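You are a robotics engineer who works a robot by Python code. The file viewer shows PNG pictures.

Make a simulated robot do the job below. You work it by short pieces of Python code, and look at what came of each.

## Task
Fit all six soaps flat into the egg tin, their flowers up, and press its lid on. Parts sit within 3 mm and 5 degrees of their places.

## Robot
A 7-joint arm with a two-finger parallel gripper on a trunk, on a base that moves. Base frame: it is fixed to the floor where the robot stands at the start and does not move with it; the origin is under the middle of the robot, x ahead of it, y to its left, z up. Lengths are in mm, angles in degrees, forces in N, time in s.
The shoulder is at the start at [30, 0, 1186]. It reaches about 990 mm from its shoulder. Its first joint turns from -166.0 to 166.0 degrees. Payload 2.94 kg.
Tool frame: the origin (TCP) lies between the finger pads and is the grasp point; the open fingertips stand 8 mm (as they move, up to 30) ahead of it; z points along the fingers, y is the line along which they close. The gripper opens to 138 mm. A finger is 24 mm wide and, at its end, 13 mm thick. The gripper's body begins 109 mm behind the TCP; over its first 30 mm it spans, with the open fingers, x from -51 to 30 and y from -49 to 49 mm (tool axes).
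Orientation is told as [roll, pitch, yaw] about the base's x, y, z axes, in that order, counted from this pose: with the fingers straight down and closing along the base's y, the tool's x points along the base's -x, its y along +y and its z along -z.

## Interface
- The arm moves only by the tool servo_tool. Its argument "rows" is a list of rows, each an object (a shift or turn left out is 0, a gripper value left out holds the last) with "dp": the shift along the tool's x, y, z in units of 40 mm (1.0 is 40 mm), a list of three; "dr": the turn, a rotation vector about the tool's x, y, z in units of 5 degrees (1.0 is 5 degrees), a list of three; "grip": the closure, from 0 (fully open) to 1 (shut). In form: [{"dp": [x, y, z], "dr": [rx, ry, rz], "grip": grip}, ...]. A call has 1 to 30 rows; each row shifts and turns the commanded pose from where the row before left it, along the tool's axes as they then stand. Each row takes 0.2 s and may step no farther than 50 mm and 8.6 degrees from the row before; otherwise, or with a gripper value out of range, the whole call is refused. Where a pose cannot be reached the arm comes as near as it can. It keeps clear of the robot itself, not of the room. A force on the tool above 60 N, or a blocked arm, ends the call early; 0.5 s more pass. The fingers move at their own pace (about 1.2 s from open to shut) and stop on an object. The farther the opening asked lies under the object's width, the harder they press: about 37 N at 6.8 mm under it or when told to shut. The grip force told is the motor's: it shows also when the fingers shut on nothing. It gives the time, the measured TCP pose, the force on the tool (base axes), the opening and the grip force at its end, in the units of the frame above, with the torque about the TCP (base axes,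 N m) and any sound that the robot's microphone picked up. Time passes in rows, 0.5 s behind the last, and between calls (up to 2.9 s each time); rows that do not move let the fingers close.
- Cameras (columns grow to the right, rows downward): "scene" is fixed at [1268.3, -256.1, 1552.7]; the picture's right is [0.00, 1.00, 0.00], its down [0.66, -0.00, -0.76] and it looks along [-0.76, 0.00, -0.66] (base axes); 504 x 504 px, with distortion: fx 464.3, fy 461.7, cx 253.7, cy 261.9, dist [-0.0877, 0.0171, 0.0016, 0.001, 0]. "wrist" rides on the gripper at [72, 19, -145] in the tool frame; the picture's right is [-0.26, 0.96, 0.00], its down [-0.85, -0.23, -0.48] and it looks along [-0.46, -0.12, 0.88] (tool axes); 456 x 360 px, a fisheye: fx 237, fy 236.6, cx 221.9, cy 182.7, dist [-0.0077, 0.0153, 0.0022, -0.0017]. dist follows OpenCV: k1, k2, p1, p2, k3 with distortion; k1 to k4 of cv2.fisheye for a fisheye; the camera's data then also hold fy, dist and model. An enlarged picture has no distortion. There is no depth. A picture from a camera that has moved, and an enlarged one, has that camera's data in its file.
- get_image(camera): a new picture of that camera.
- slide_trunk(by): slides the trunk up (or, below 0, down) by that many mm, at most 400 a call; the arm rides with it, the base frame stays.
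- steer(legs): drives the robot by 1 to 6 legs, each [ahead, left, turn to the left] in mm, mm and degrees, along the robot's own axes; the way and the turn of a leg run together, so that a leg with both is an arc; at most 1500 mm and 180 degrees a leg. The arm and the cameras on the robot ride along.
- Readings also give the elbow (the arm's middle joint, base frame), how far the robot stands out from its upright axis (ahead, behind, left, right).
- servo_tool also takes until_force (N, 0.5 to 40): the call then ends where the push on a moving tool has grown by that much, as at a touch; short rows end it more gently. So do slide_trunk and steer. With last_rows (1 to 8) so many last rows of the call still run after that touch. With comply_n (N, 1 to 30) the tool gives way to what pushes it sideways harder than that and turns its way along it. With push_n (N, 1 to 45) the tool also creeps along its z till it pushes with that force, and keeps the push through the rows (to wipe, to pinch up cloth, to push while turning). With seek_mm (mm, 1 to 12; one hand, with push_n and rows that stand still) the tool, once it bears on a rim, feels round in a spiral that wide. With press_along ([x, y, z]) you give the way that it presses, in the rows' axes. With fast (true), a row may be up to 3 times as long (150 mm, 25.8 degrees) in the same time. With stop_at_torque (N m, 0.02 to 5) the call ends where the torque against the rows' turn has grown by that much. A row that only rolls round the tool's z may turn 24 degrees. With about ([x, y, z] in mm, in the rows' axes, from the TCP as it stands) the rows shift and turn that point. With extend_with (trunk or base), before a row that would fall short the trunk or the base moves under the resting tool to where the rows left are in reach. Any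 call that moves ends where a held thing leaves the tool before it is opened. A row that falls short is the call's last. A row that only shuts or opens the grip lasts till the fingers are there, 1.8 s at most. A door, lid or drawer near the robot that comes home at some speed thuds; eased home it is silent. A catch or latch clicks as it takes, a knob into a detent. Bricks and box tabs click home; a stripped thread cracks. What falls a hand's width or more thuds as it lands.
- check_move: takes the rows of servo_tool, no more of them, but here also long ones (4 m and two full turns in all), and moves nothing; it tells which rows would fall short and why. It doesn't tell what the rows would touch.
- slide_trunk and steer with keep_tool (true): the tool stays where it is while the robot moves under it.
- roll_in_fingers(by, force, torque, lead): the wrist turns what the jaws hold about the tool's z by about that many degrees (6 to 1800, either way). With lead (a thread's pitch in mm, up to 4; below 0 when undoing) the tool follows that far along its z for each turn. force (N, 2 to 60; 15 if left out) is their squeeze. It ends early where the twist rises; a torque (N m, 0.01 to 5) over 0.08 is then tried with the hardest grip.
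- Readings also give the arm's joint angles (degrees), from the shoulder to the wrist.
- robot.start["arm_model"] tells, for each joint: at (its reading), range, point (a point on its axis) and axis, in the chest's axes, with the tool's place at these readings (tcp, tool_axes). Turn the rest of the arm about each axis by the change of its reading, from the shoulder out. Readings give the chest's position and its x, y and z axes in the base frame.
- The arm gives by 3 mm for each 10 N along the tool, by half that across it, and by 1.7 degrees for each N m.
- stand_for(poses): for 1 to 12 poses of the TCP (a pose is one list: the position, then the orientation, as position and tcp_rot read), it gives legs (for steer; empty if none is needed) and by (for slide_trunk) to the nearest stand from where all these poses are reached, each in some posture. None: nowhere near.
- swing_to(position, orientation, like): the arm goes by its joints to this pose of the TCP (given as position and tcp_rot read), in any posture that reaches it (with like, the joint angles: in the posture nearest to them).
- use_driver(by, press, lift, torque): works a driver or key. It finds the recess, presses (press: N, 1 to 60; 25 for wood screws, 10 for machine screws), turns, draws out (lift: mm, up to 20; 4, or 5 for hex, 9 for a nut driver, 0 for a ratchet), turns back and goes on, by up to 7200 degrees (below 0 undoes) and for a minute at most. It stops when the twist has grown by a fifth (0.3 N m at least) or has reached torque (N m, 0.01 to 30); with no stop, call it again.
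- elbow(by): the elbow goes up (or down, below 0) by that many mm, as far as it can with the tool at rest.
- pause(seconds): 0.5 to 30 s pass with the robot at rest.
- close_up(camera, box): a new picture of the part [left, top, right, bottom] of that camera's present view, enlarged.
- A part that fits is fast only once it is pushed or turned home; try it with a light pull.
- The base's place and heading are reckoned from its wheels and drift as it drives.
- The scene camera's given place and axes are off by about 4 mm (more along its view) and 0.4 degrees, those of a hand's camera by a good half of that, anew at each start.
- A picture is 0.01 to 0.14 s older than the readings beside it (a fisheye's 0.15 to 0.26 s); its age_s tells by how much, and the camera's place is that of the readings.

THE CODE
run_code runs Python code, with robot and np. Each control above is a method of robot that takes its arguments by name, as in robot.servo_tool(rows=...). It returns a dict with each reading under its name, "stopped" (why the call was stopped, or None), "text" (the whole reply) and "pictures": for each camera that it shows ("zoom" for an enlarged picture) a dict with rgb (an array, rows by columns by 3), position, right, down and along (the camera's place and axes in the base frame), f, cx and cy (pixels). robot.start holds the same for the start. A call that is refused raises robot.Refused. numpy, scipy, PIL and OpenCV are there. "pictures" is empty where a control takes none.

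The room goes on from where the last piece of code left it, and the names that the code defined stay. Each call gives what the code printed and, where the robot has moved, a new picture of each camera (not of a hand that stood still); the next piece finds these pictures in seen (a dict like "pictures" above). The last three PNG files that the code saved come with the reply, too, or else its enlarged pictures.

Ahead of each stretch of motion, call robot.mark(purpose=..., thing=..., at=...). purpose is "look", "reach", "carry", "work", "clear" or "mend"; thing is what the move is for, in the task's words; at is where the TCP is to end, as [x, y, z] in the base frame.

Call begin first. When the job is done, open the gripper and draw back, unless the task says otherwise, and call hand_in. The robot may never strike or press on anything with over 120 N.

Request:
begin()

```text
The code runs in /workdir/runs/start0.
time: 0.0
position: [178.3, -306.3, 1120.9]
tcp_rot: [0.0, 0.0, 0.0]
force: [0.1, -1.1, 0.8]
wrist_torque: [0.0, 0.0, 0.03]
finger_gap: 137.9
finger_force: 0.0
joint angles: [6.1, -3.0, -56.5, 123.3, -2.9, 58.4, -61.0]
elbow: [26.2, -27.1, 1545.5]
trunk travel left (down, up): [-406.0, 47.0]
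robot x, y, heading: [0.0, -1.6, -0.1]
stands out: [283.0, 283.0, 283.0, 399.0]
chest position: [0.1, 0.2, 1186.3]
chest axes: [[1.0, 0.0, 0.0], [0.0, 1.0, 0.0], [0.0, 0.0, 1.0]]
at 0 s; pictures: scene, wrist
```

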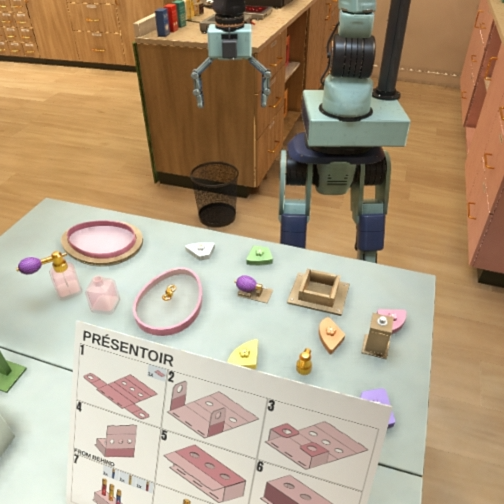

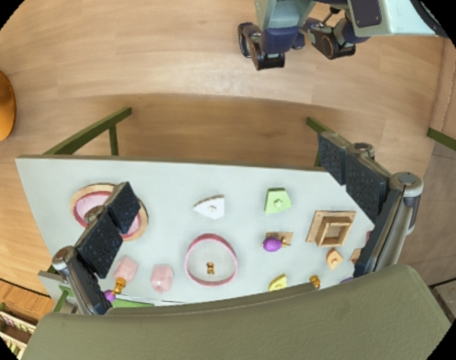

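```python
print(robot.start.keys())
print(robot.start['arm_model'])
from PIL import Image
import cv2
r=robot.close_up(camera='scene', box=[40,190,240,390])
z=r['pictures']['zoom']; print({k:(v if k!='rgb' else v.shape) for k,v in z.items()})
Image.fromarray(z['rgb']).save('a.png')
r=robot.close_up(camera='scene', box=[220,230,420,430])
z2=r['pictures']['zoom']
Image.fromarray(z2['rgb']).save('b.png')
r=robot.close_up(camera='wrist', box=[150,160,330,320])
z3=r['pictures']['zoom']; print({k:(v if k!='rgb' else v.shape) for k,v in z3.items()})
Image.fromarray(z3['rgb']).save('c.png')
for k,p in robot.start['pictures'].items(): print(k,{k:(v if k!='rgb' else v.shape) for k,v in p.items()})
```

```text
dict_keys(['stopped', 'text', 'time', 'position', 'tcp_rot', 'force', 'wrist_torque', 'finger_gap', 'finger_force', 'joint angles', 'elbow', 'trunk travel left (down, up)', 'robot x, y, heading', 'stands out', 'chest position', 'chest axes', 'pictures', 'arm_model'])
{'at': [6.07, -3.01, -56.53, 123.29, -2.94, 58.41, -61.01], 'range': [[-164.0, 164.0], [-84.0, 118.0], [-147.0, 147.0], [2.0, 147.0], [-164.0, 164.0], [-115.0, 115.0], [-172.0, 172.0]], 'point': [[30.0, 0.0, -140.0], [30.0, 0.0, 0.0], [24.4, 0.6, 107.9], [26.9, -28.4, 360.5], [80.3, -128.3, 330.9], [178.5, -305.7, 206.2], [178.5, -305.6, 136.2]], 'axis': [[0.0, 0.0, -1.0], [0.1057, 0.9944, 0.0], [-0.0522, 0.0055, 0.9986], [0.8867, 0.4603, 0.0438], [0.4127, -0.7451, -0.524], [0.8748, 0.4845, 0.0001], [0.0, 0.0003, -1.0]], 'slides': [False, False, False, False, False, False, False], 'tcp': [178.5, -305.6, -65.8], 'tool_axes': [[-1.0, 0.0001, 0.0], [0.0001, 1.0, 0.0003], [0.0, 0.0003, -1.0]]}
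{'position': array([1268.3, -256.1, 1552.7]), 'right': array([0.0029, 1.    , 0.    ]), 'down': array([ 0.6552, -0.0019, -0.7555]), 'along': array([-0.7555,  0.0022, -0.6552]), 'f': 1135.8, 'cx': 536.9, 'cy': 181.2, 'age_s': 0.085, 'rgb': (504, 504, 3)}
{'position': array([ 106.8, -285.4, 1265.2]), 'right': array([2.632e-01, 9.647e-01, 3.000e-04]), 'down': array([ 0.8489, -0.2318,  0.4751]), 'along': array([ 0.4584, -0.1248, -0.8799]), 'f': 496.7, 'cx': 176.7, 'cy': 76.0, 'age_s': 0.196, 'rgb': (456, 456, 3)}
scene {'position': array([1268.3, -256.1, 1552.7]), 'right': array([0.0029, 1.    , 0.    ]), 'down': array([ 0.6552, -0.0019, -0.7555]), 'along': array([-0.7555,  0.0022, -0.6552]), 'f': 464.3, 'cx': 253.7, 'cy': 261.9, 'fy': 461.7, 'dist': array([-0.0877,  0.0171,  0.0016,  0.001 ,  0.    ]), 'model': 'radial', 'age_s': 0.085, 'rgb': (504, 504, 3)}
wrist {'position': array([ 106.8, -285.4, 1265.2]), 'right': array([2.632e-01, 9.647e-01, 3.000e-04]), 'down': array([ 0.8489, -0.2318,  0.4751]), 'along': array([ 0.4584, -0.1248, -0.8799]), 'f': 237.0, 'cx': 221.9, 'cy': 182.7, 'fy': 236.6, 'dist': array([-0.0077,  0.0153,  0.0022, -0.0017]), 'model': 'fisheye', 'age_s': 0.196, 'rgb': (360, 456, 3)}
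at 0 s; pictures: a.png, b.png, c.png
```

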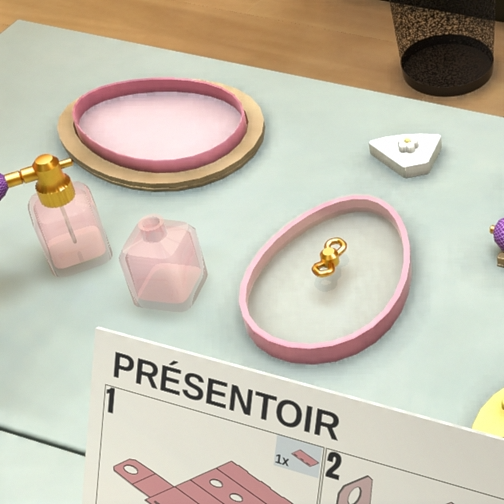

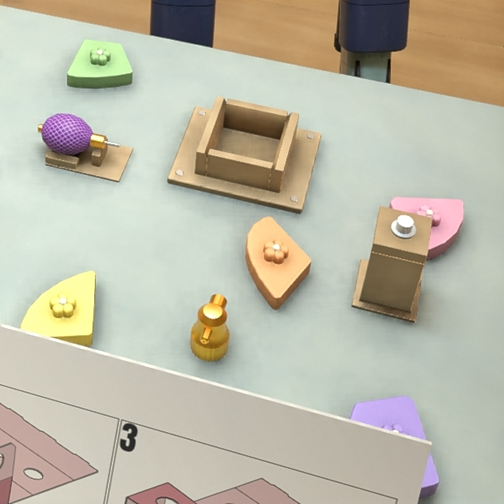

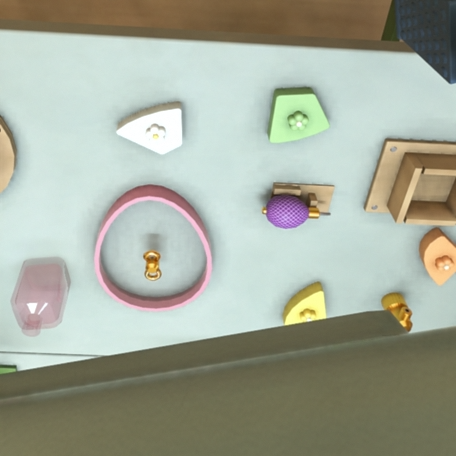

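```python
def zoom(cam,box):
    r=robot.close_up(camera=cam, box=[float(b) for b in box]); return r['pictures']['zoom']
def sv(p,n,s=1):
    im=Image.fromarray(p['rgb'] if isinstance(p,dict) else p)
    if s!=1: im=im.resize((int(im.width*s),int(im.height*s)),Image.BICUBIC)
    im.save(n)
S={}
cs={'tin':(102,242,92),'lid':(168,299,84),'white':(200,249,84),'green':(259,255,84),'orange':(331,334,84),'pink':(388,322,84),'yellow':(244,354,84),'purple':(377,406,84)}
for k,(u,v,w) in cs.items():
    S[k]=zoom('scene',[u-w/2,v-w/2,u+w/2,v+w/2])
sv(np.hstack([S['tin']['rgb'],S['lid']['rgb']]),'a.png',1.6)
def crop(p,h=130): return p['rgb'][252-h:252+h,252-h:252+h]
sv(np.vstack([np.hstack([crop(S[k]) for k in ['white','green','orange']]),np.hstack([crop(S[k]) for k in ['pink','yellow','purple']])]),'b.png',2)
W0=robot.get_image(camera='wrist')['pictures']['wrist']
sv(W0,'c.png',2.5)
```

```text
at 0 s; pictures: a.png, b.png, c.png
```

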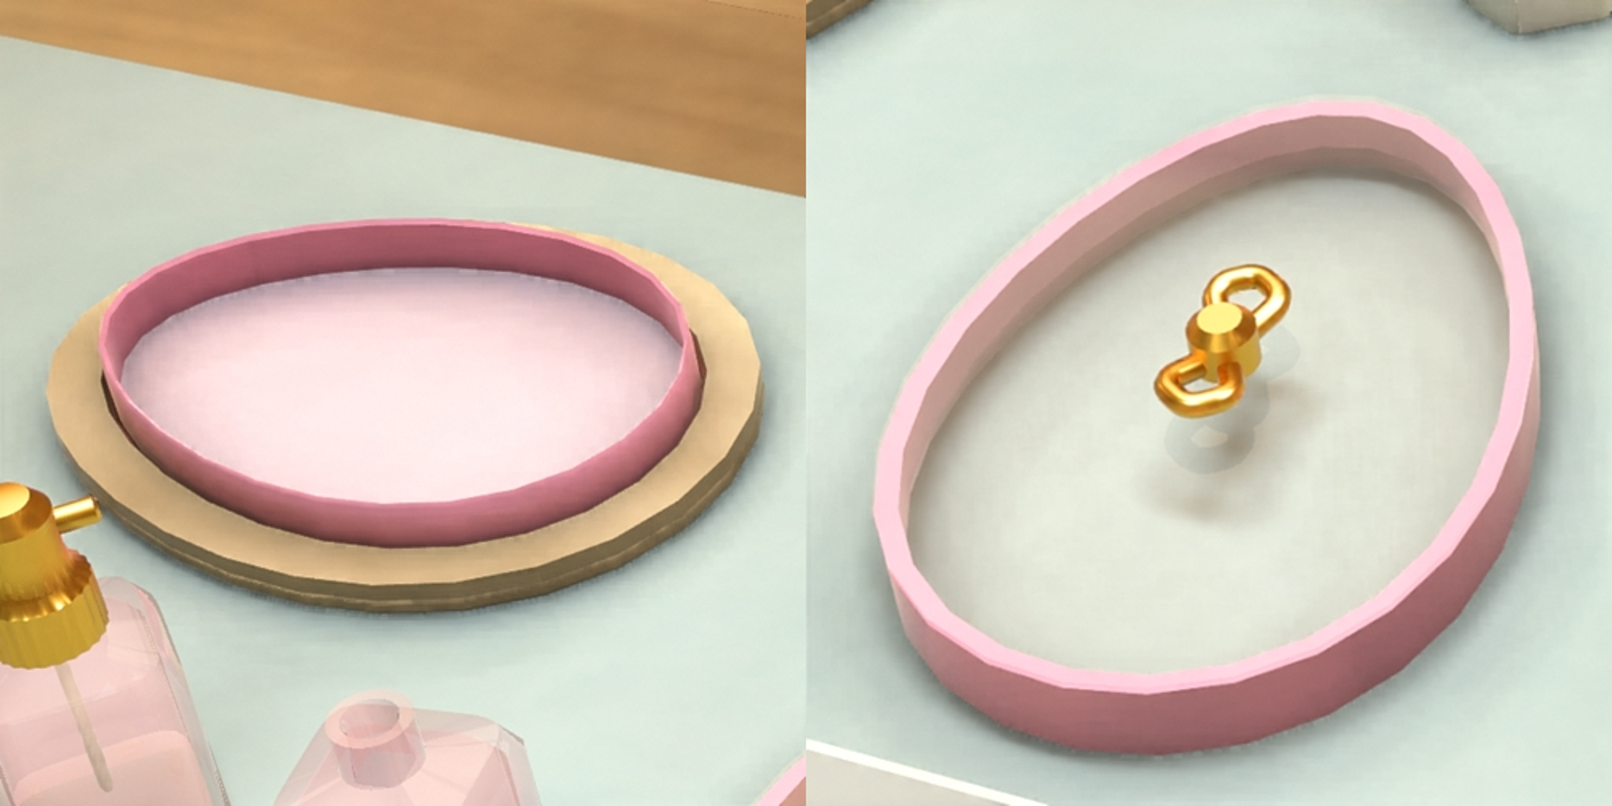

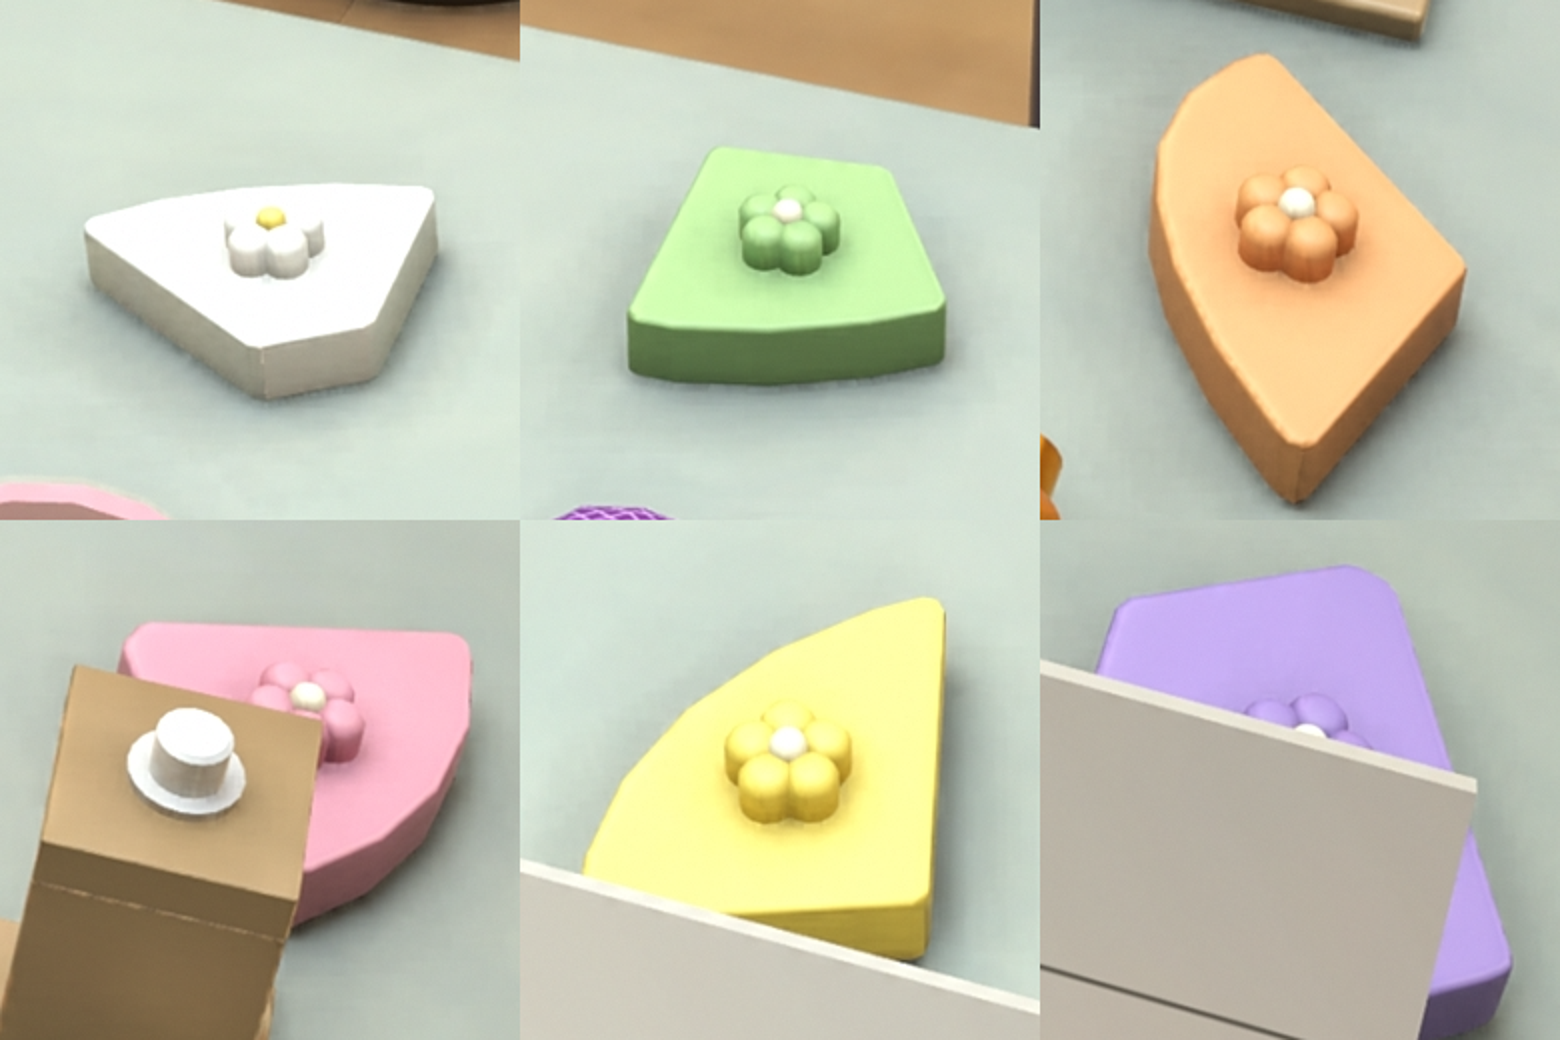

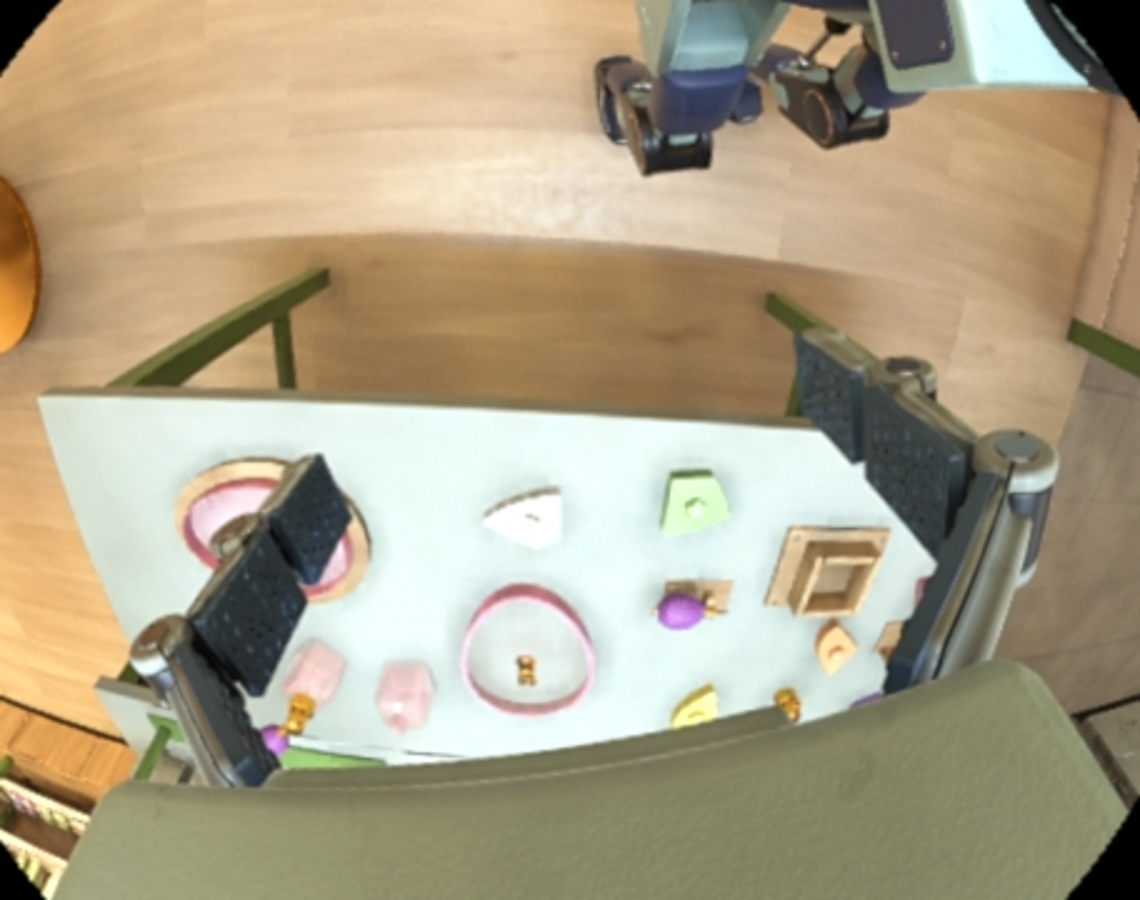

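```python
def cam_axes(p):
    R=np.array([p['right'],p['down'],p['along']],float)
    U,s,Vt=np.linalg.svd(R); return U@Vt
def ray(p,uv):
    uv=np.atleast_2d(np.array(uv,float))
    if 'dist' in p:
        K=np.array([[p['f'],0,p['cx']],[0,p['fy'],p['cy']],[0,0,1]])
        if p['model']=='fisheye': n=cv2.fisheye.undistortPoints(uv[:,None,:],K,np.array(p['dist']))[:,0]
        else: n=cv2.undistortPoints(uv[:,None,:],K,np.array(p['dist']))[:,0]
    else:
        n=(uv-[p['cx'],p['cy']])/p['f']
    d=np.c_[n,np.ones(len(n))]@cam_axes(p)
    return d/np.linalg.norm(d,axis=1)[:,None]
def proj(p,X):
    X=np.atleast_2d(np.array(X,float)); c=(X-p['position'])@cam_axes(p).T
    if 'dist' in p:
        K=np.array([[p['f'],0,p['cx']],[0,p['fy'],p['cy']],[0,0,1]])
        if p['model']=='fisheye': return cv2.fisheye.projectPoints(c[:,None,:],np.zeros(3),np.zeros(3),K,np.array(p['dist']))[0][:,0]
        return cv2.projectPoints(c,np.zeros(3),np.zeros(3),K,np.array(p['dist']))[0][:,0]
    return c[:,:2]/c[:,2:]*p['f']+[p['cx'],p['cy']]
def back(p,uv,z):
    d=ray(p,uv); t=(z-p['position'][2])/d[:,2]; return p['position']+d*t[:,None]
def tri(obs):
    A=np.zeros((3,3));b=np.zeros(3);L=[]
    for p,uv in obs:
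        d=ray(p,uv)[0];M=np.eye(3)-np.outer(d,d);A+=M;b+=M@p['position'];L.append((M,p['position']))
    X=np.linalg.solve(A,b); return X,[round(float(np.linalg.norm(M@(X-o))),2) for M,o in L]
np.set_printoptions(precision=2,suppress=True,linewidth=150)
Wz={}
for k,(u,v,w) in {'white':(211,207,60),'green':(277,201,60),'orange':(334,259,60),'lid':(211,260,70),'tin':(108,212,90),'yellow':(279,283,60)}.items():
    Wz[k]=zoom('wrist',[u-w/2,v-w/2,u+w/2,v+w/2]); print(k,Wz[k]['f'],Wz[k]['cx'],Wz[k]['cy'],Wz[k]['along'],Wz[k]['rgb'].shape)
sv(np.vstack([np.hstack([Wz[k]['rgb'] for k in ['white','green','orange']]),np.hstack([Wz[k]['rgb'] for k in ['lid','tin','yellow']])]),'a.png',1)
```

```text
white 1701.1 309.2 47.7 [ 0.46 -0.12 -0.88] (456, 456, 3)
green 1660.4 -177.3 91.1 [ 0.46 -0.12 -0.88] (456, 456, 3)
orange 1209.8 -443.6 -234.5 [ 0.46 -0.12 -0.88] (456, 456, 3)
lid 1337.9 296.2 -242.5 [ 0.46 -0.12 -0.88] (456, 456, 3)
tin 865.6 715.3 94.2 [ 0.46 -0.12 -0.88] (456, 456, 3)
yellow 1337.9 -141.1 -412.3 [ 0.46 -0.12 -0.88] (456, 456, 3)
at 0 s; pictures: a.png
```

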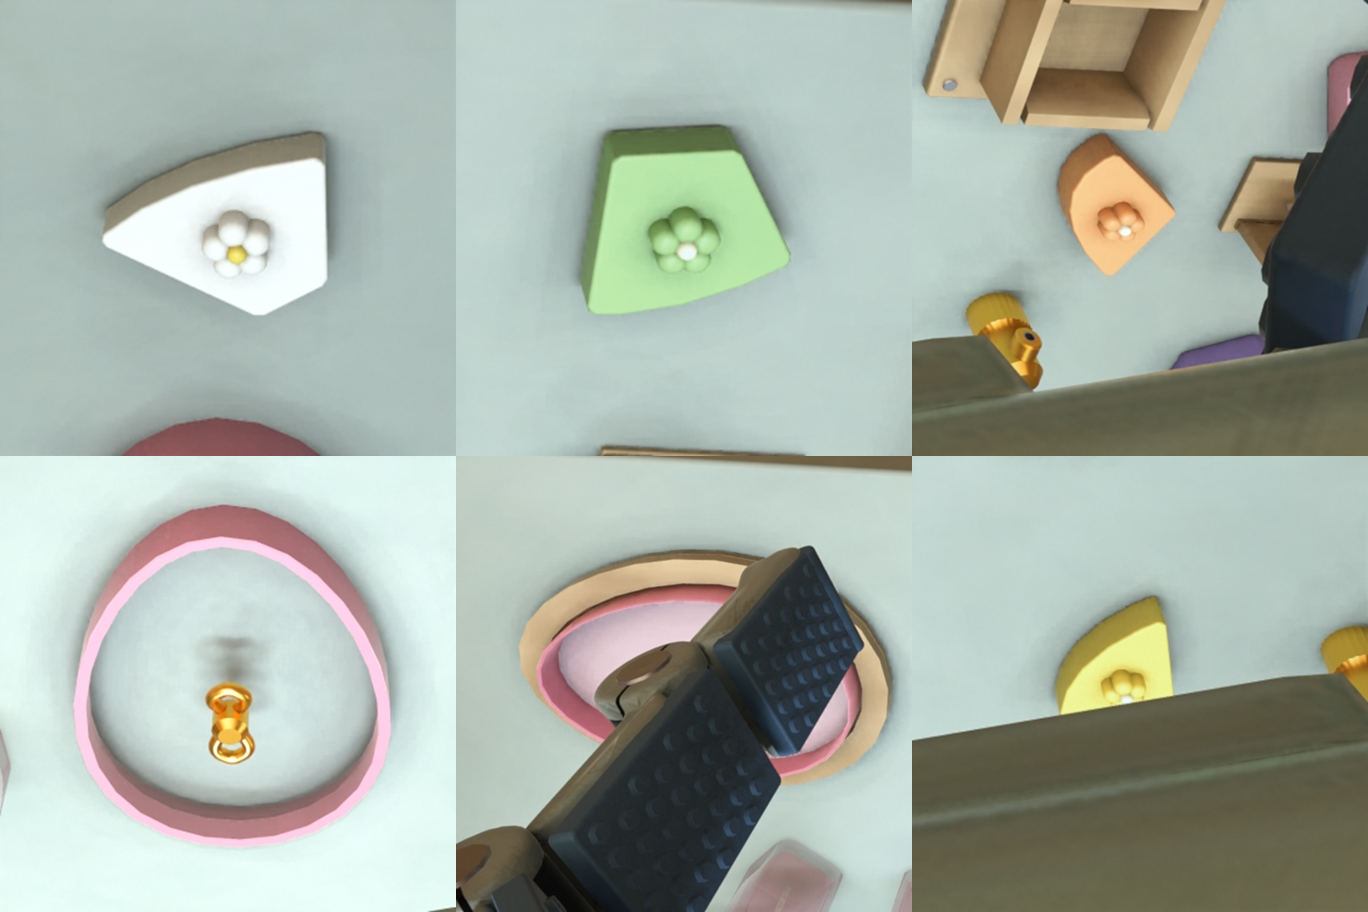

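```python
def sb(k,x,y):
    i=['white','green','orange','pink','yellow','purple'].index(k)
    return (S[k],[(x-520*(i%3)+.5)/2-.5+122,(y-520*(i//3)+.5)/2-.5+122])
def wb(k,x,y):
    i=['white','green','orange','lid','tin','yellow'].index(k)
    return (Wz[k],[x-456*(i%3),y-456*(i//3)])
print('white fl',tri([sb('white',270,219),wb('white',236,255)]))
print('green fl',tri([sb('green',788,211),wb('green',687,252)]))
print('orange fl',tri([sb('orange',1297,203),wb('orange',1126,231)]))
print('yellow fl',tri([sb('yellow',788,744),wb('yellow',1127,700)]))
print('knob top',tri([(S['lid'],[1219/1.6-504,319/1.6]),wb('lid',230,734)]))
print('white corner top',tri([sb('white',262,348),wb('white',260,315)]))
print('white corner top',tri([sb('white',433,190),wb('white',322,161)]))
print('green corner top',tri([sb('green',630,318),wb('green',591,312)]))
print('green corner top',tri([sb('green',943,305),wb('green',790,263)]))
print('green corner bot',tri([sb('green',629,368),wb('green',582,285)]))
print('white corner bot',tri([sb('white',437,250),wb('white',326,136)]))
print('white corner bot',tri([sb('white',90,281),wb('white',105,210)]))
print('orange corner top',tri([sb('orange',1302,446),wb('orange',1110,275)]))
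```

```text
white fl (array([ 388.74, -383.87,  844.  ]), [1.18, 1.18])
green fl (array([ 411.82, -239.72,  845.1 ]), [0.34, 0.34])
orange fl (array([ 662.16, -100.16,  848.04]), [0.51, 0.51])
yellow fl (array([ 716.02, -272.75,  848.15]), [0.86, 0.86])
knob top (array([ 560.16, -437.44,  858.5 ]), [1.56, 1.56])
white corner top (array([ 418.7 , -384.43,  834.92]), [1.96, 1.96])
white corner top (array([ 368.67, -351.9 ,  835.36]), [0.87, 0.87])
green corner top (array([ 433.47, -271.4 ,  835.49]), [0.41, 0.41])
green corner top (array([ 430.68, -208.76,  836.36]), [0.09, 0.09])
green corner bot (array([ 432.68, -271.82,  821.59]), [0.47, 0.47])
white corner bot (array([ 369.7 , -351.32,  819.97]), [0.34, 0.34])
white corner bot (array([ 378.1 , -424.43,  819.  ]), [1.35, 1.35])
orange corner top (array([ 706.06, -104.26,  838.86]), [0.26, 0.26])
at 0 s; pictures: none, as the robot has not moved
```

```python
def ortho(p,c,z,half=50,s=5):
    # picture: right=+y, down=+x (view from above)
    n=int(2*half*s); a=(np.arange(n)-n/2)/s
    Y,X=np.meshgrid(c[1]+a,c[0]+a)
    P=np.c_[X.ravel(),Y.ravel(),np.full(X.size,z)]
    if 'dist' in p and p['model']=='fisheye':
        cc=(P-p['position'])@cam_axes(p).T
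        r=np.hypot(cc[:,0],cc[:,1]);th=np.arctan2(r,cc[:,2]);k=p['dist']
        td=th*(1+k[0]*th**2+k[1]*th**4+k[2]*th**6+k[3]*th**8)
        uv=np.c_[cc[:,0]/r*td*p['f']+p['cx'],cc[:,1]/r*td*p['fy']+p['cy']]
    else: uv=proj(p,P)
    uv=uv.astype(np.float32)
    return cv2.remap(p['rgb'],uv[:,0].reshape(n,n),uv[:,1].reshape(n,n),cv2.INTER_CUBIC)
def grid(im,c,half,s,step=10):
    im=im.copy();n=im.shape[0];ov=im.copy()
    for v in np.arange(np.ceil((c[0]-half)/step)*step,c[0]+half,step):
        r=int(round((v-c[0])*s+n/2));cv2.line(ov,(0,r),(n,r),(0,0,255),1);cv2.putText(im,str(int(v)),(2,r-2),0,.35,(0,0,0),1);cv2.putText(ov,str(int(v)),(2,r-2),0,.35,(0,0,0),1)
    for v in np.arange(np.ceil((c[1]-half)/step)*step,c[1]+half,step):
        r=int(round((v-c[1])*s+n/2));cv2.line(ov,(r,0),(r,n),(0,0,255),1);cv2.putText(im,str(int(v)),(r+1,10),0,.35,(0,0,0),1);cv2.putText(ov,str(int(v)),(r+1,10),0,.35,(0,0,0),1)
    return cv2.addWeighted(im,.8,ov,.2,0)
F0={}
for k,(x,y) in {'white':(270,219),'green':(788,211),'orange':(1297,203),'pink':(308,696),'yellow':(788,744),'purple':(1308,740)}.items():
    p,uv=sb(k,x,y);F0[k]=back(p,uv,846.5)[0];print(k,F0[k])
ims=[grid(ortho(S[k],F0[k],836.5,52,5),F0[k],52,5) for k in F0]
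sv(np.vstack([np.hstack(ims[:3]),np.hstack(ims[3:])]),'a.png')
ct=back(S['tin'],[400/1.6,360/1.6],845)[0];print(ct)
cl=np.array([560,-437.4,846])
sv(np.hstack([grid(ortho(S['tin'],ct,845,105,3.8),ct,105,3.8),grid(ortho(S['lid'],cl,844,105,3.8),cl,105,3.8)]),'b.png')
sc0=robot.get_image(camera='scene')['pictures']['scene']
sv(grid(ortho(sc0,[700,-350],822,500,1.2),[700,-350],500,1.2,50),'c.png')
```

```text
white [ 392.19 -382.22  846.5 ]
green [ 413.47 -239.41  846.5 ]
orange [ 661.02 -100.34  846.5 ]
pink [623.38  32.08 846.5 ]
yellow [ 714.71 -271.92  846.5 ]
purple [829.93 -39.17 846.5 ]
[ 353.79 -636.76  845.  ]
at 0 s; pictures: a.png, b.png, c.png
```

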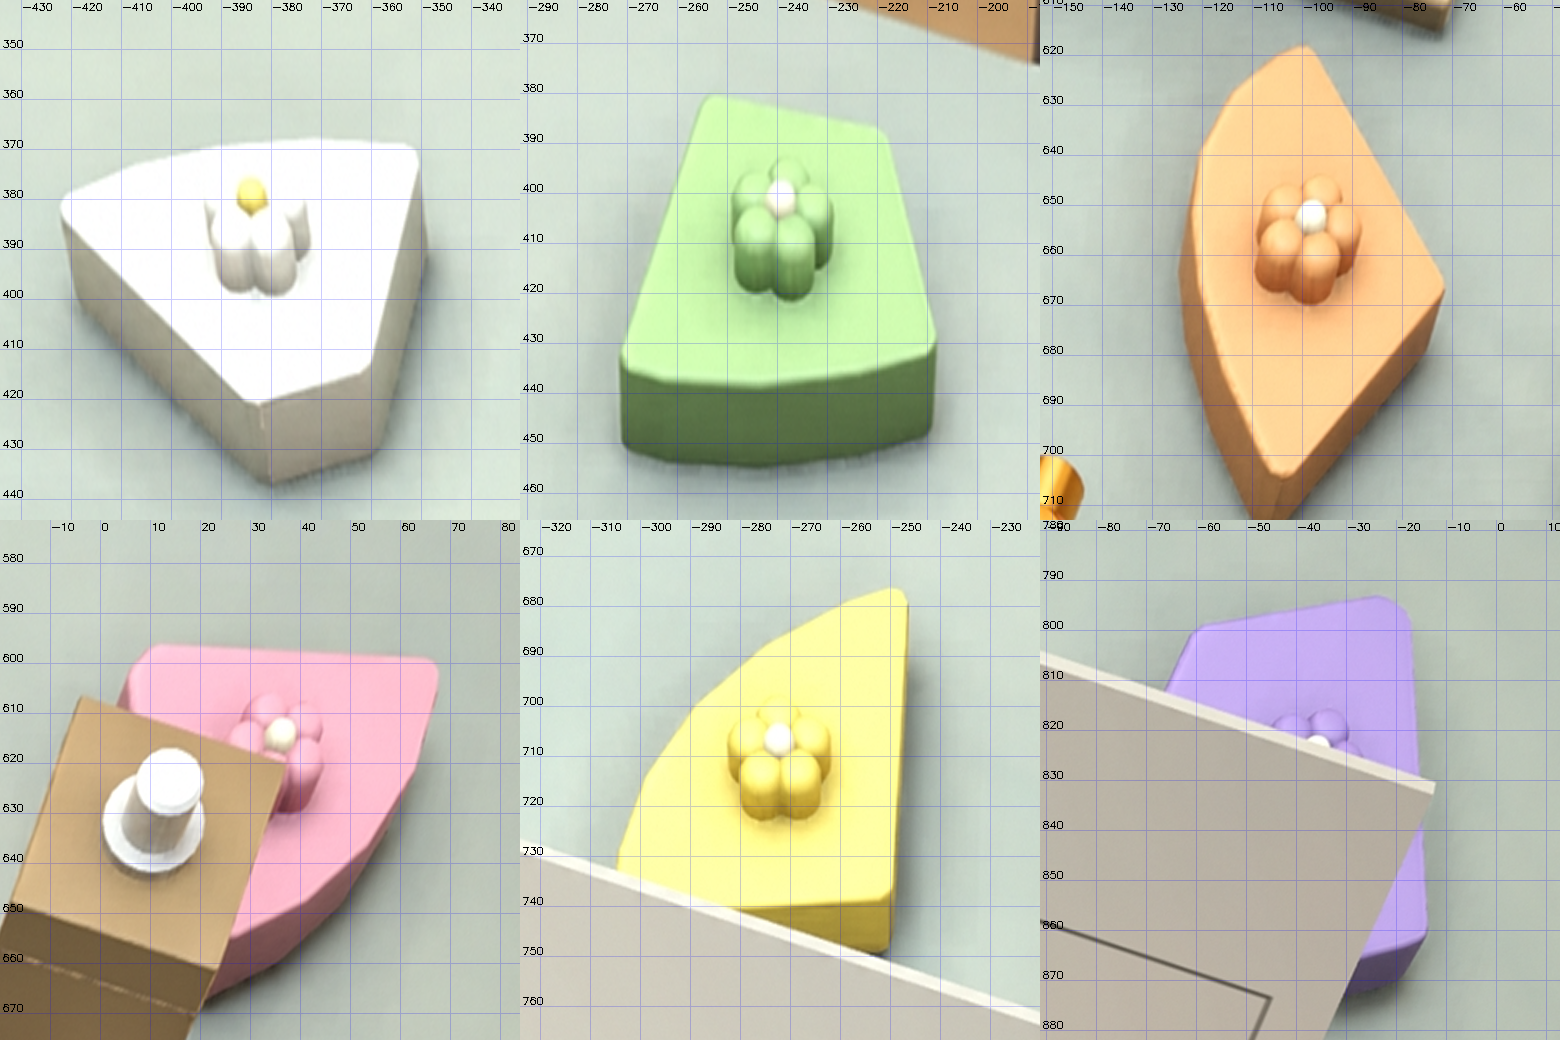

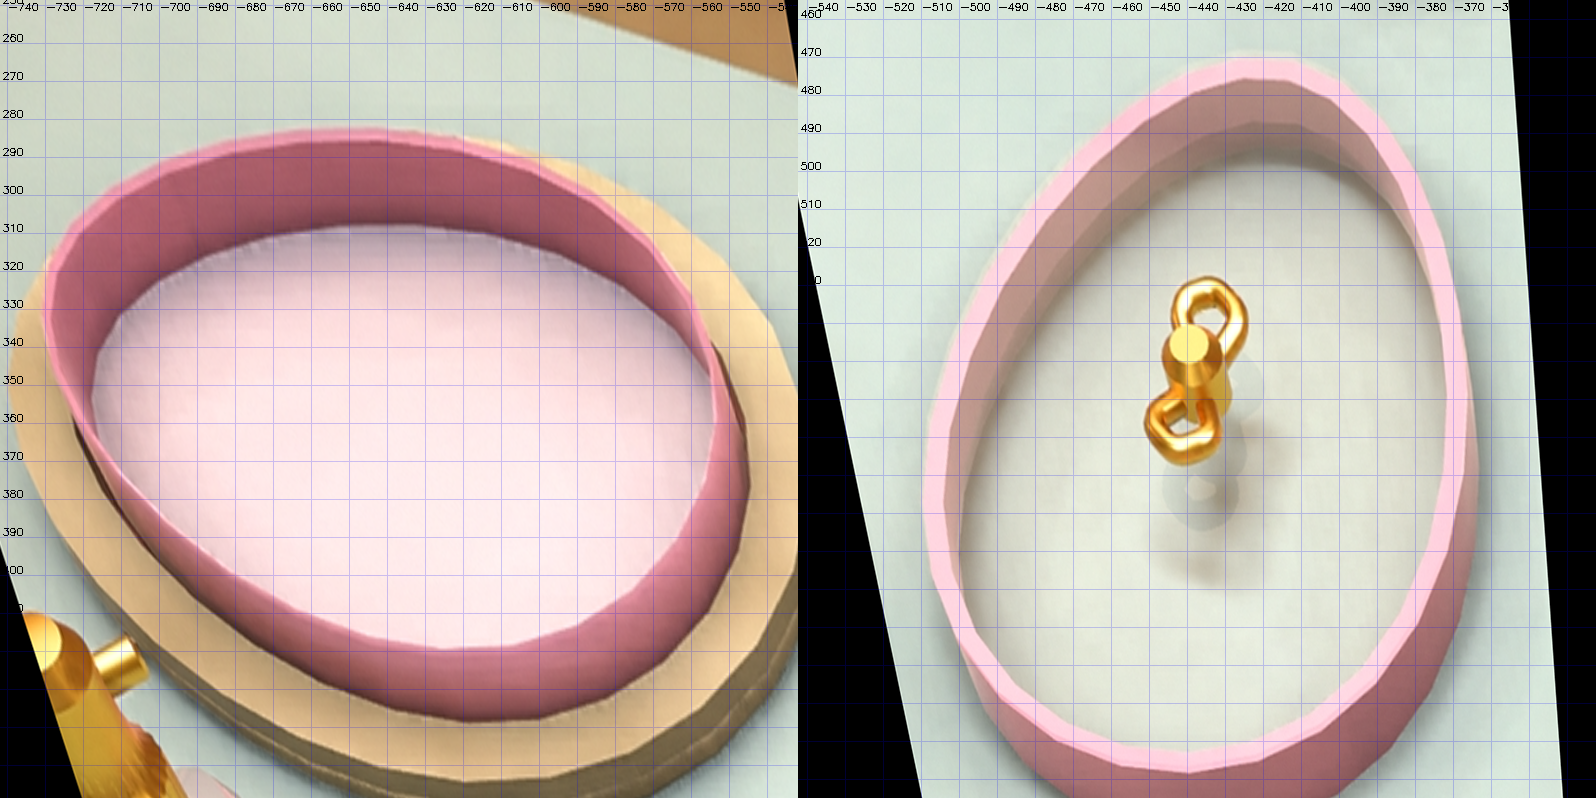

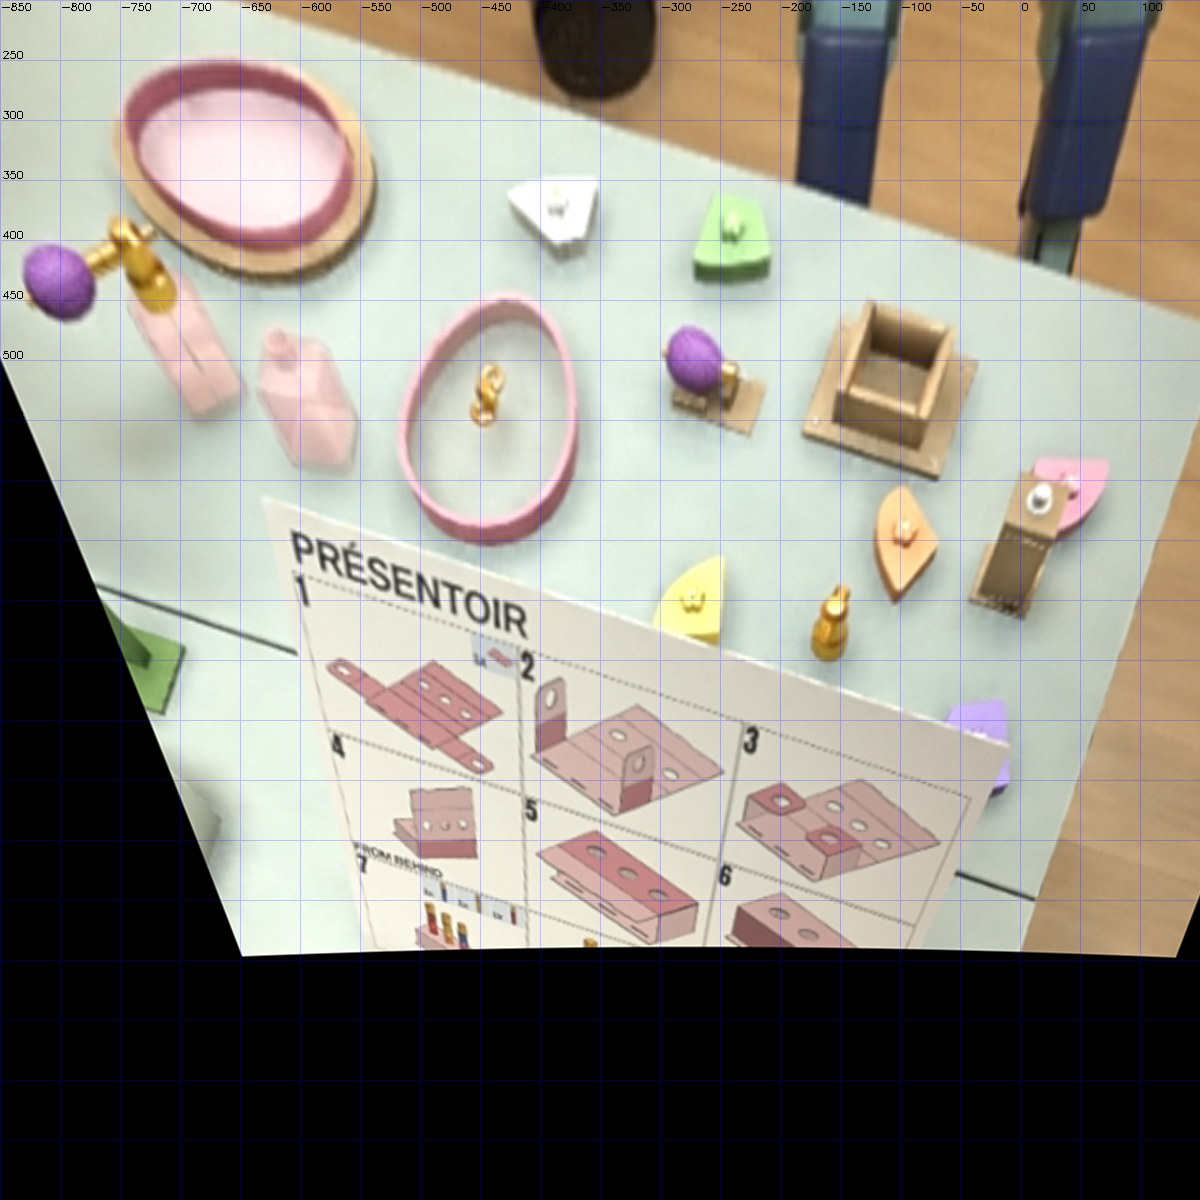

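```python
from scipy.optimize import least_squares
from scipy.spatial.transform import Rotation as Rot
from scipy import ndimage as ndi
pts=np.array([(50,315),(55,270),(75,232),(110,197),(165,168),(235,148),(305,141),(380,141),(465,152),(535,172),(600,206),(650,246),(690,303),(710,360),(714,420),(705,480),(680,535),(637,585),(578,624),(510,645),(440,649),(370,636),(295,610),(230,573),(168,525),(120,472),(85,420),(60,365)],float)
rim=np.c_[ct[0]+(pts[:,1]-399)/3.8,ct[1]+(pts[:,0]-399)/3.8]
def R2(a):
    a=np.radians(a);return np.array([[np.cos(a),-np.sin(a)],[np.sin(a),np.cos(a)]])
def egg(a,b,k,n=360):
    t=np.arange(n)*2*np.pi/n
    return np.c_[a*np.cos(t),b*np.sin(t)*(1-k*np.cos(t))]
def sd_poly(P,Q):
    # signed distance of the points Q to the convex CCW polygon P (+ outside)
    E=np.roll(P,-1,0)-P;L=np.linalg.norm(E,axis=1);ok=L>1e-9;P=P[ok];E=E[ok];L=L[ok];T=E/L[:,None];N=np.c_[T[:,1],-T[:,0]]
    D=Q[:,None,:]-P[None];h=(D*N).sum(2);s=np.clip((D*T).sum(2),0,L)
    d=np.linalg.norm(D-s[...,None]*T,axis=2).min(1)
    return np.where(h.max(1)>0,d,-d)
f=lambda q: sd_poly(egg(*q[3:]),(rim-q[:2])@R2(q[2]))
s=least_squares(f,[352,-641,-110,90,65,.15]);print(s.x,s.fun.std());tin0=s.x
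def ob(k,L):
    i=list(F0).index(k);L=np.array(L,float)
    return np.c_[F0[k][0]+(L[:,1]-520*(i//3)-260)/5,F0[k][1]+(L[:,0]-520*(i%3)-260)/5]
arc={'white':[(58,200),(130,165),(215,146),(315,138),(422,144)],'green':[(938,350),(850,375),(755,386),(670,380),(618,364)],
'orange':[(1283,483),(1235,385),(1203,290),(1196,215),(1202,150),(1232,95),(1270,62),(1308,40)],
'pink':[(445,659),(418,765),(372,845),(305,903),(240,935)],'yellow':[(910,581),(850,603),(770,643),(695,707),(645,778),(617,865)],'purple':[(1197,626),(1165,690)]}
oth={'white':[(368,372),(258,405)],'green':[(706,92),(886,129)],'orange':[(1447,287)],'pink':[(137,643)],'yellow':[(612,911),(891,898)],'purple':[(1408,590),(1428,936)]}
E=egg(tin0[3]-2,tin0[4]-2,tin0[5])
for k in ['white','green','orange','pink','yellow']:
    A=ob(k,arc[k]);O=ob(k,oth[k]);ch=np.linalg.norm(A[-1]-A[0]);out=[]
    for i in range(0,360,2):
        # the arcs are listed clockwise
        js=(i-np.arange(1,170))%360;j=js[np.argmin(abs(np.linalg.norm(E[js]-E[i],axis=1)-ch))]
        v=E[j]-E[i];w=A[-1]-A[0];an=np.degrees(np.arctan2(v[1],v[0])-np.arctan2(w[1],w[0]))
        B=(A-A[0])@R2(an).T+E[i];out.append((sd_poly(E,B).std(),i,j,an,(O-A[0])@R2(an).T+E[i]))
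    e=np.array([o[0] for o in out])
    for n in np.argsort(e):
        if e[n]<=min(e[(n+d)%180] for d in range(-6,7)) and e[n]<1.2: print(k,round(e[n],2),out[n][1:3],round(out[n][3]%360),out[n][4].ravel())
print(robot.stand_for(poses=[[830,-39,870,0,0,0],[354,-637,880,0,0,-20],[330,-690,880,0,0,-20],[623,32,870,0,0,0]]))
print(robot.stand_for(poses=[[830,-39,870,0,0,0],[830,-39,980,0,0,0]]))
```

```text
[ 348.55 -642.13 -108.4    89.83   64.24    0.16] 0.47107423186748076
white 0.15 (336, np.int64(281)) 112 [  9.88 -12.77  27.82   1.57]
white 0.24 (122, np.int64(72)) 260 [  8.79  13.05 -14.    10.24]
white 0.5 (294, np.int64(245)) 87 [-24.36 -15.41  -2.04  -9.99]
white 0.53 (82, np.int64(29)) 233 [41.29 -4.45 19.72  3.44]
green 0.07 (68, np.int64(17)) 50 [ 35.6  -15.19  12.65  13.51]
green 0.12 (274, np.int64(229)) 259 [-29.74  -1.97   4.22 -16.01]
green 0.41 (130, np.int64(85)) 95 [ -5.77   5.32 -42.28   9.58]
green 0.52 (342, np.int64(291)) 304 [16.23  0.67 50.22 14.63]
orange 0.57 (68, np.int64(337)) 126 [29.31  3.17]
pink 0.14 (240, np.int64(184)) 166 [-25.87   0.65]
pink 0.28 (182, np.int64(125)) 94 [-26.11  -1.5 ]
pink 0.72 (60, np.int64(356)) 346 [25.97 -9.54]
pink 0.96 (2, np.int64(299)) 266 [26.61  9.78]
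{'stopped': None, 'text': 'legs: [[225.0, -150.0, 0.0], [0.0, 0.0, -15.0]]\nby: -100.0', 'legs': [[225.0, -150.0, 0.0], [0.0, 0.0, -15.0]], 'by': -100.0, 'pictures': {}}
{'stopped': None, 'text': 'legs: [[225.0, -75.0, 0.0], [0.0, 0.0, -15.0]]\nby: 0.0', 'legs': [[225.0, -75.0, 0.0], [0.0, 0.0, -15.0]], 'by': 0.0, 'pictures': {}}
at 0 s; pictures: scene, wrist
```

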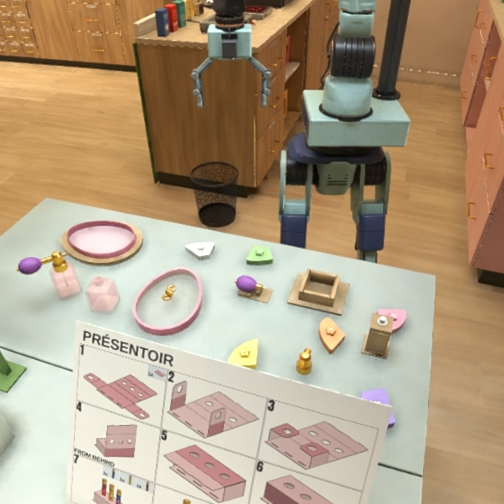

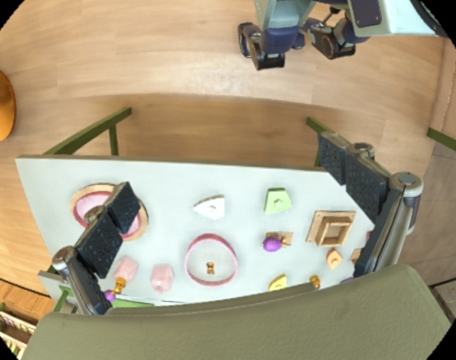

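```python
L1=zoom('scene',[255,80,435,260]);L2=zoom('wrist',[225,0,375,110]);
sv(L1,'a.png',2);sv(L2,'b.png',2)
R0=np.diag([-1.,1,-1])
def Rof(rpy): return Rot.from_euler('xyz',rpy,degrees=True).as_matrix()@R0
cur=robot.start
def row_to(p0,Ra,p1,Rb):
    return {'dp':list(map(float,Ra.T@(np.array(p1,float)-p0)/40)),'dr':list(map(float,Rot.from_matrix(Ra.T@Rb).as_rotvec(degrees=True)/5))}
def chk(ps):
    p=np.array(cur['position']);R=Rof(cur['tcp_rot']);rows=[]
    for q in ps:
        Rb=Rof(q[3:]);rows.append(row_to(p,R,q[:3],Rb));p=np.array(q[:3],float);R=Rb
    return robot.check_move(rows=rows)['text']
for x in [680,700,720,740,760,780]:
    print(x,chk([[450,-200,950,0,0,0],[x,0,866,0,0,0]]))
am=robot.start['arm_model'];P=np.array(am['point']);print(np.linalg.norm(P[3]-P[1]),np.linalg.norm(P[5]-P[3]))
print(back(sc0,[[46,199],[435,276],[421,490]],821))
```

```text
680 every row is in reach
700 every row is in reach
720 every row is in reach
740 every row is in reach
760 would fall short: row 2 (row 2: the arm is stretched; short by 19.0 mm and 0.0 degrees; no clear posture reaches the last pose from here; it does with the base 100.0 mm ahead and 0.0 to the left; it does with the tool turned by [0.0, -15.0, 0.0] degrees about the base axes; with extend_with the robot looks for a place from which the rows are in reach)
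780 would fall short: row 2 (row 2: the arm is stretched; short by 42.0 mm and 0.0 degrees; no clear posture reaches the last pose from here; it does with the base 100.0 mm ahead and 0.0 to the left; it does with the tool turned by [0.0, -30.0, 0.0] degrees about the base axes; with extend_with the robot looks for a place from which the rows are in reach)
361.63022550666307 351.6906879631589
[[ 139.57 -860.9   821.  ]
 [ 476.32  172.54  821.  ]
 [ 971.75    5.91  821.  ]]
at 0 s; pictures: scene, wrist, a.png, b.png
```

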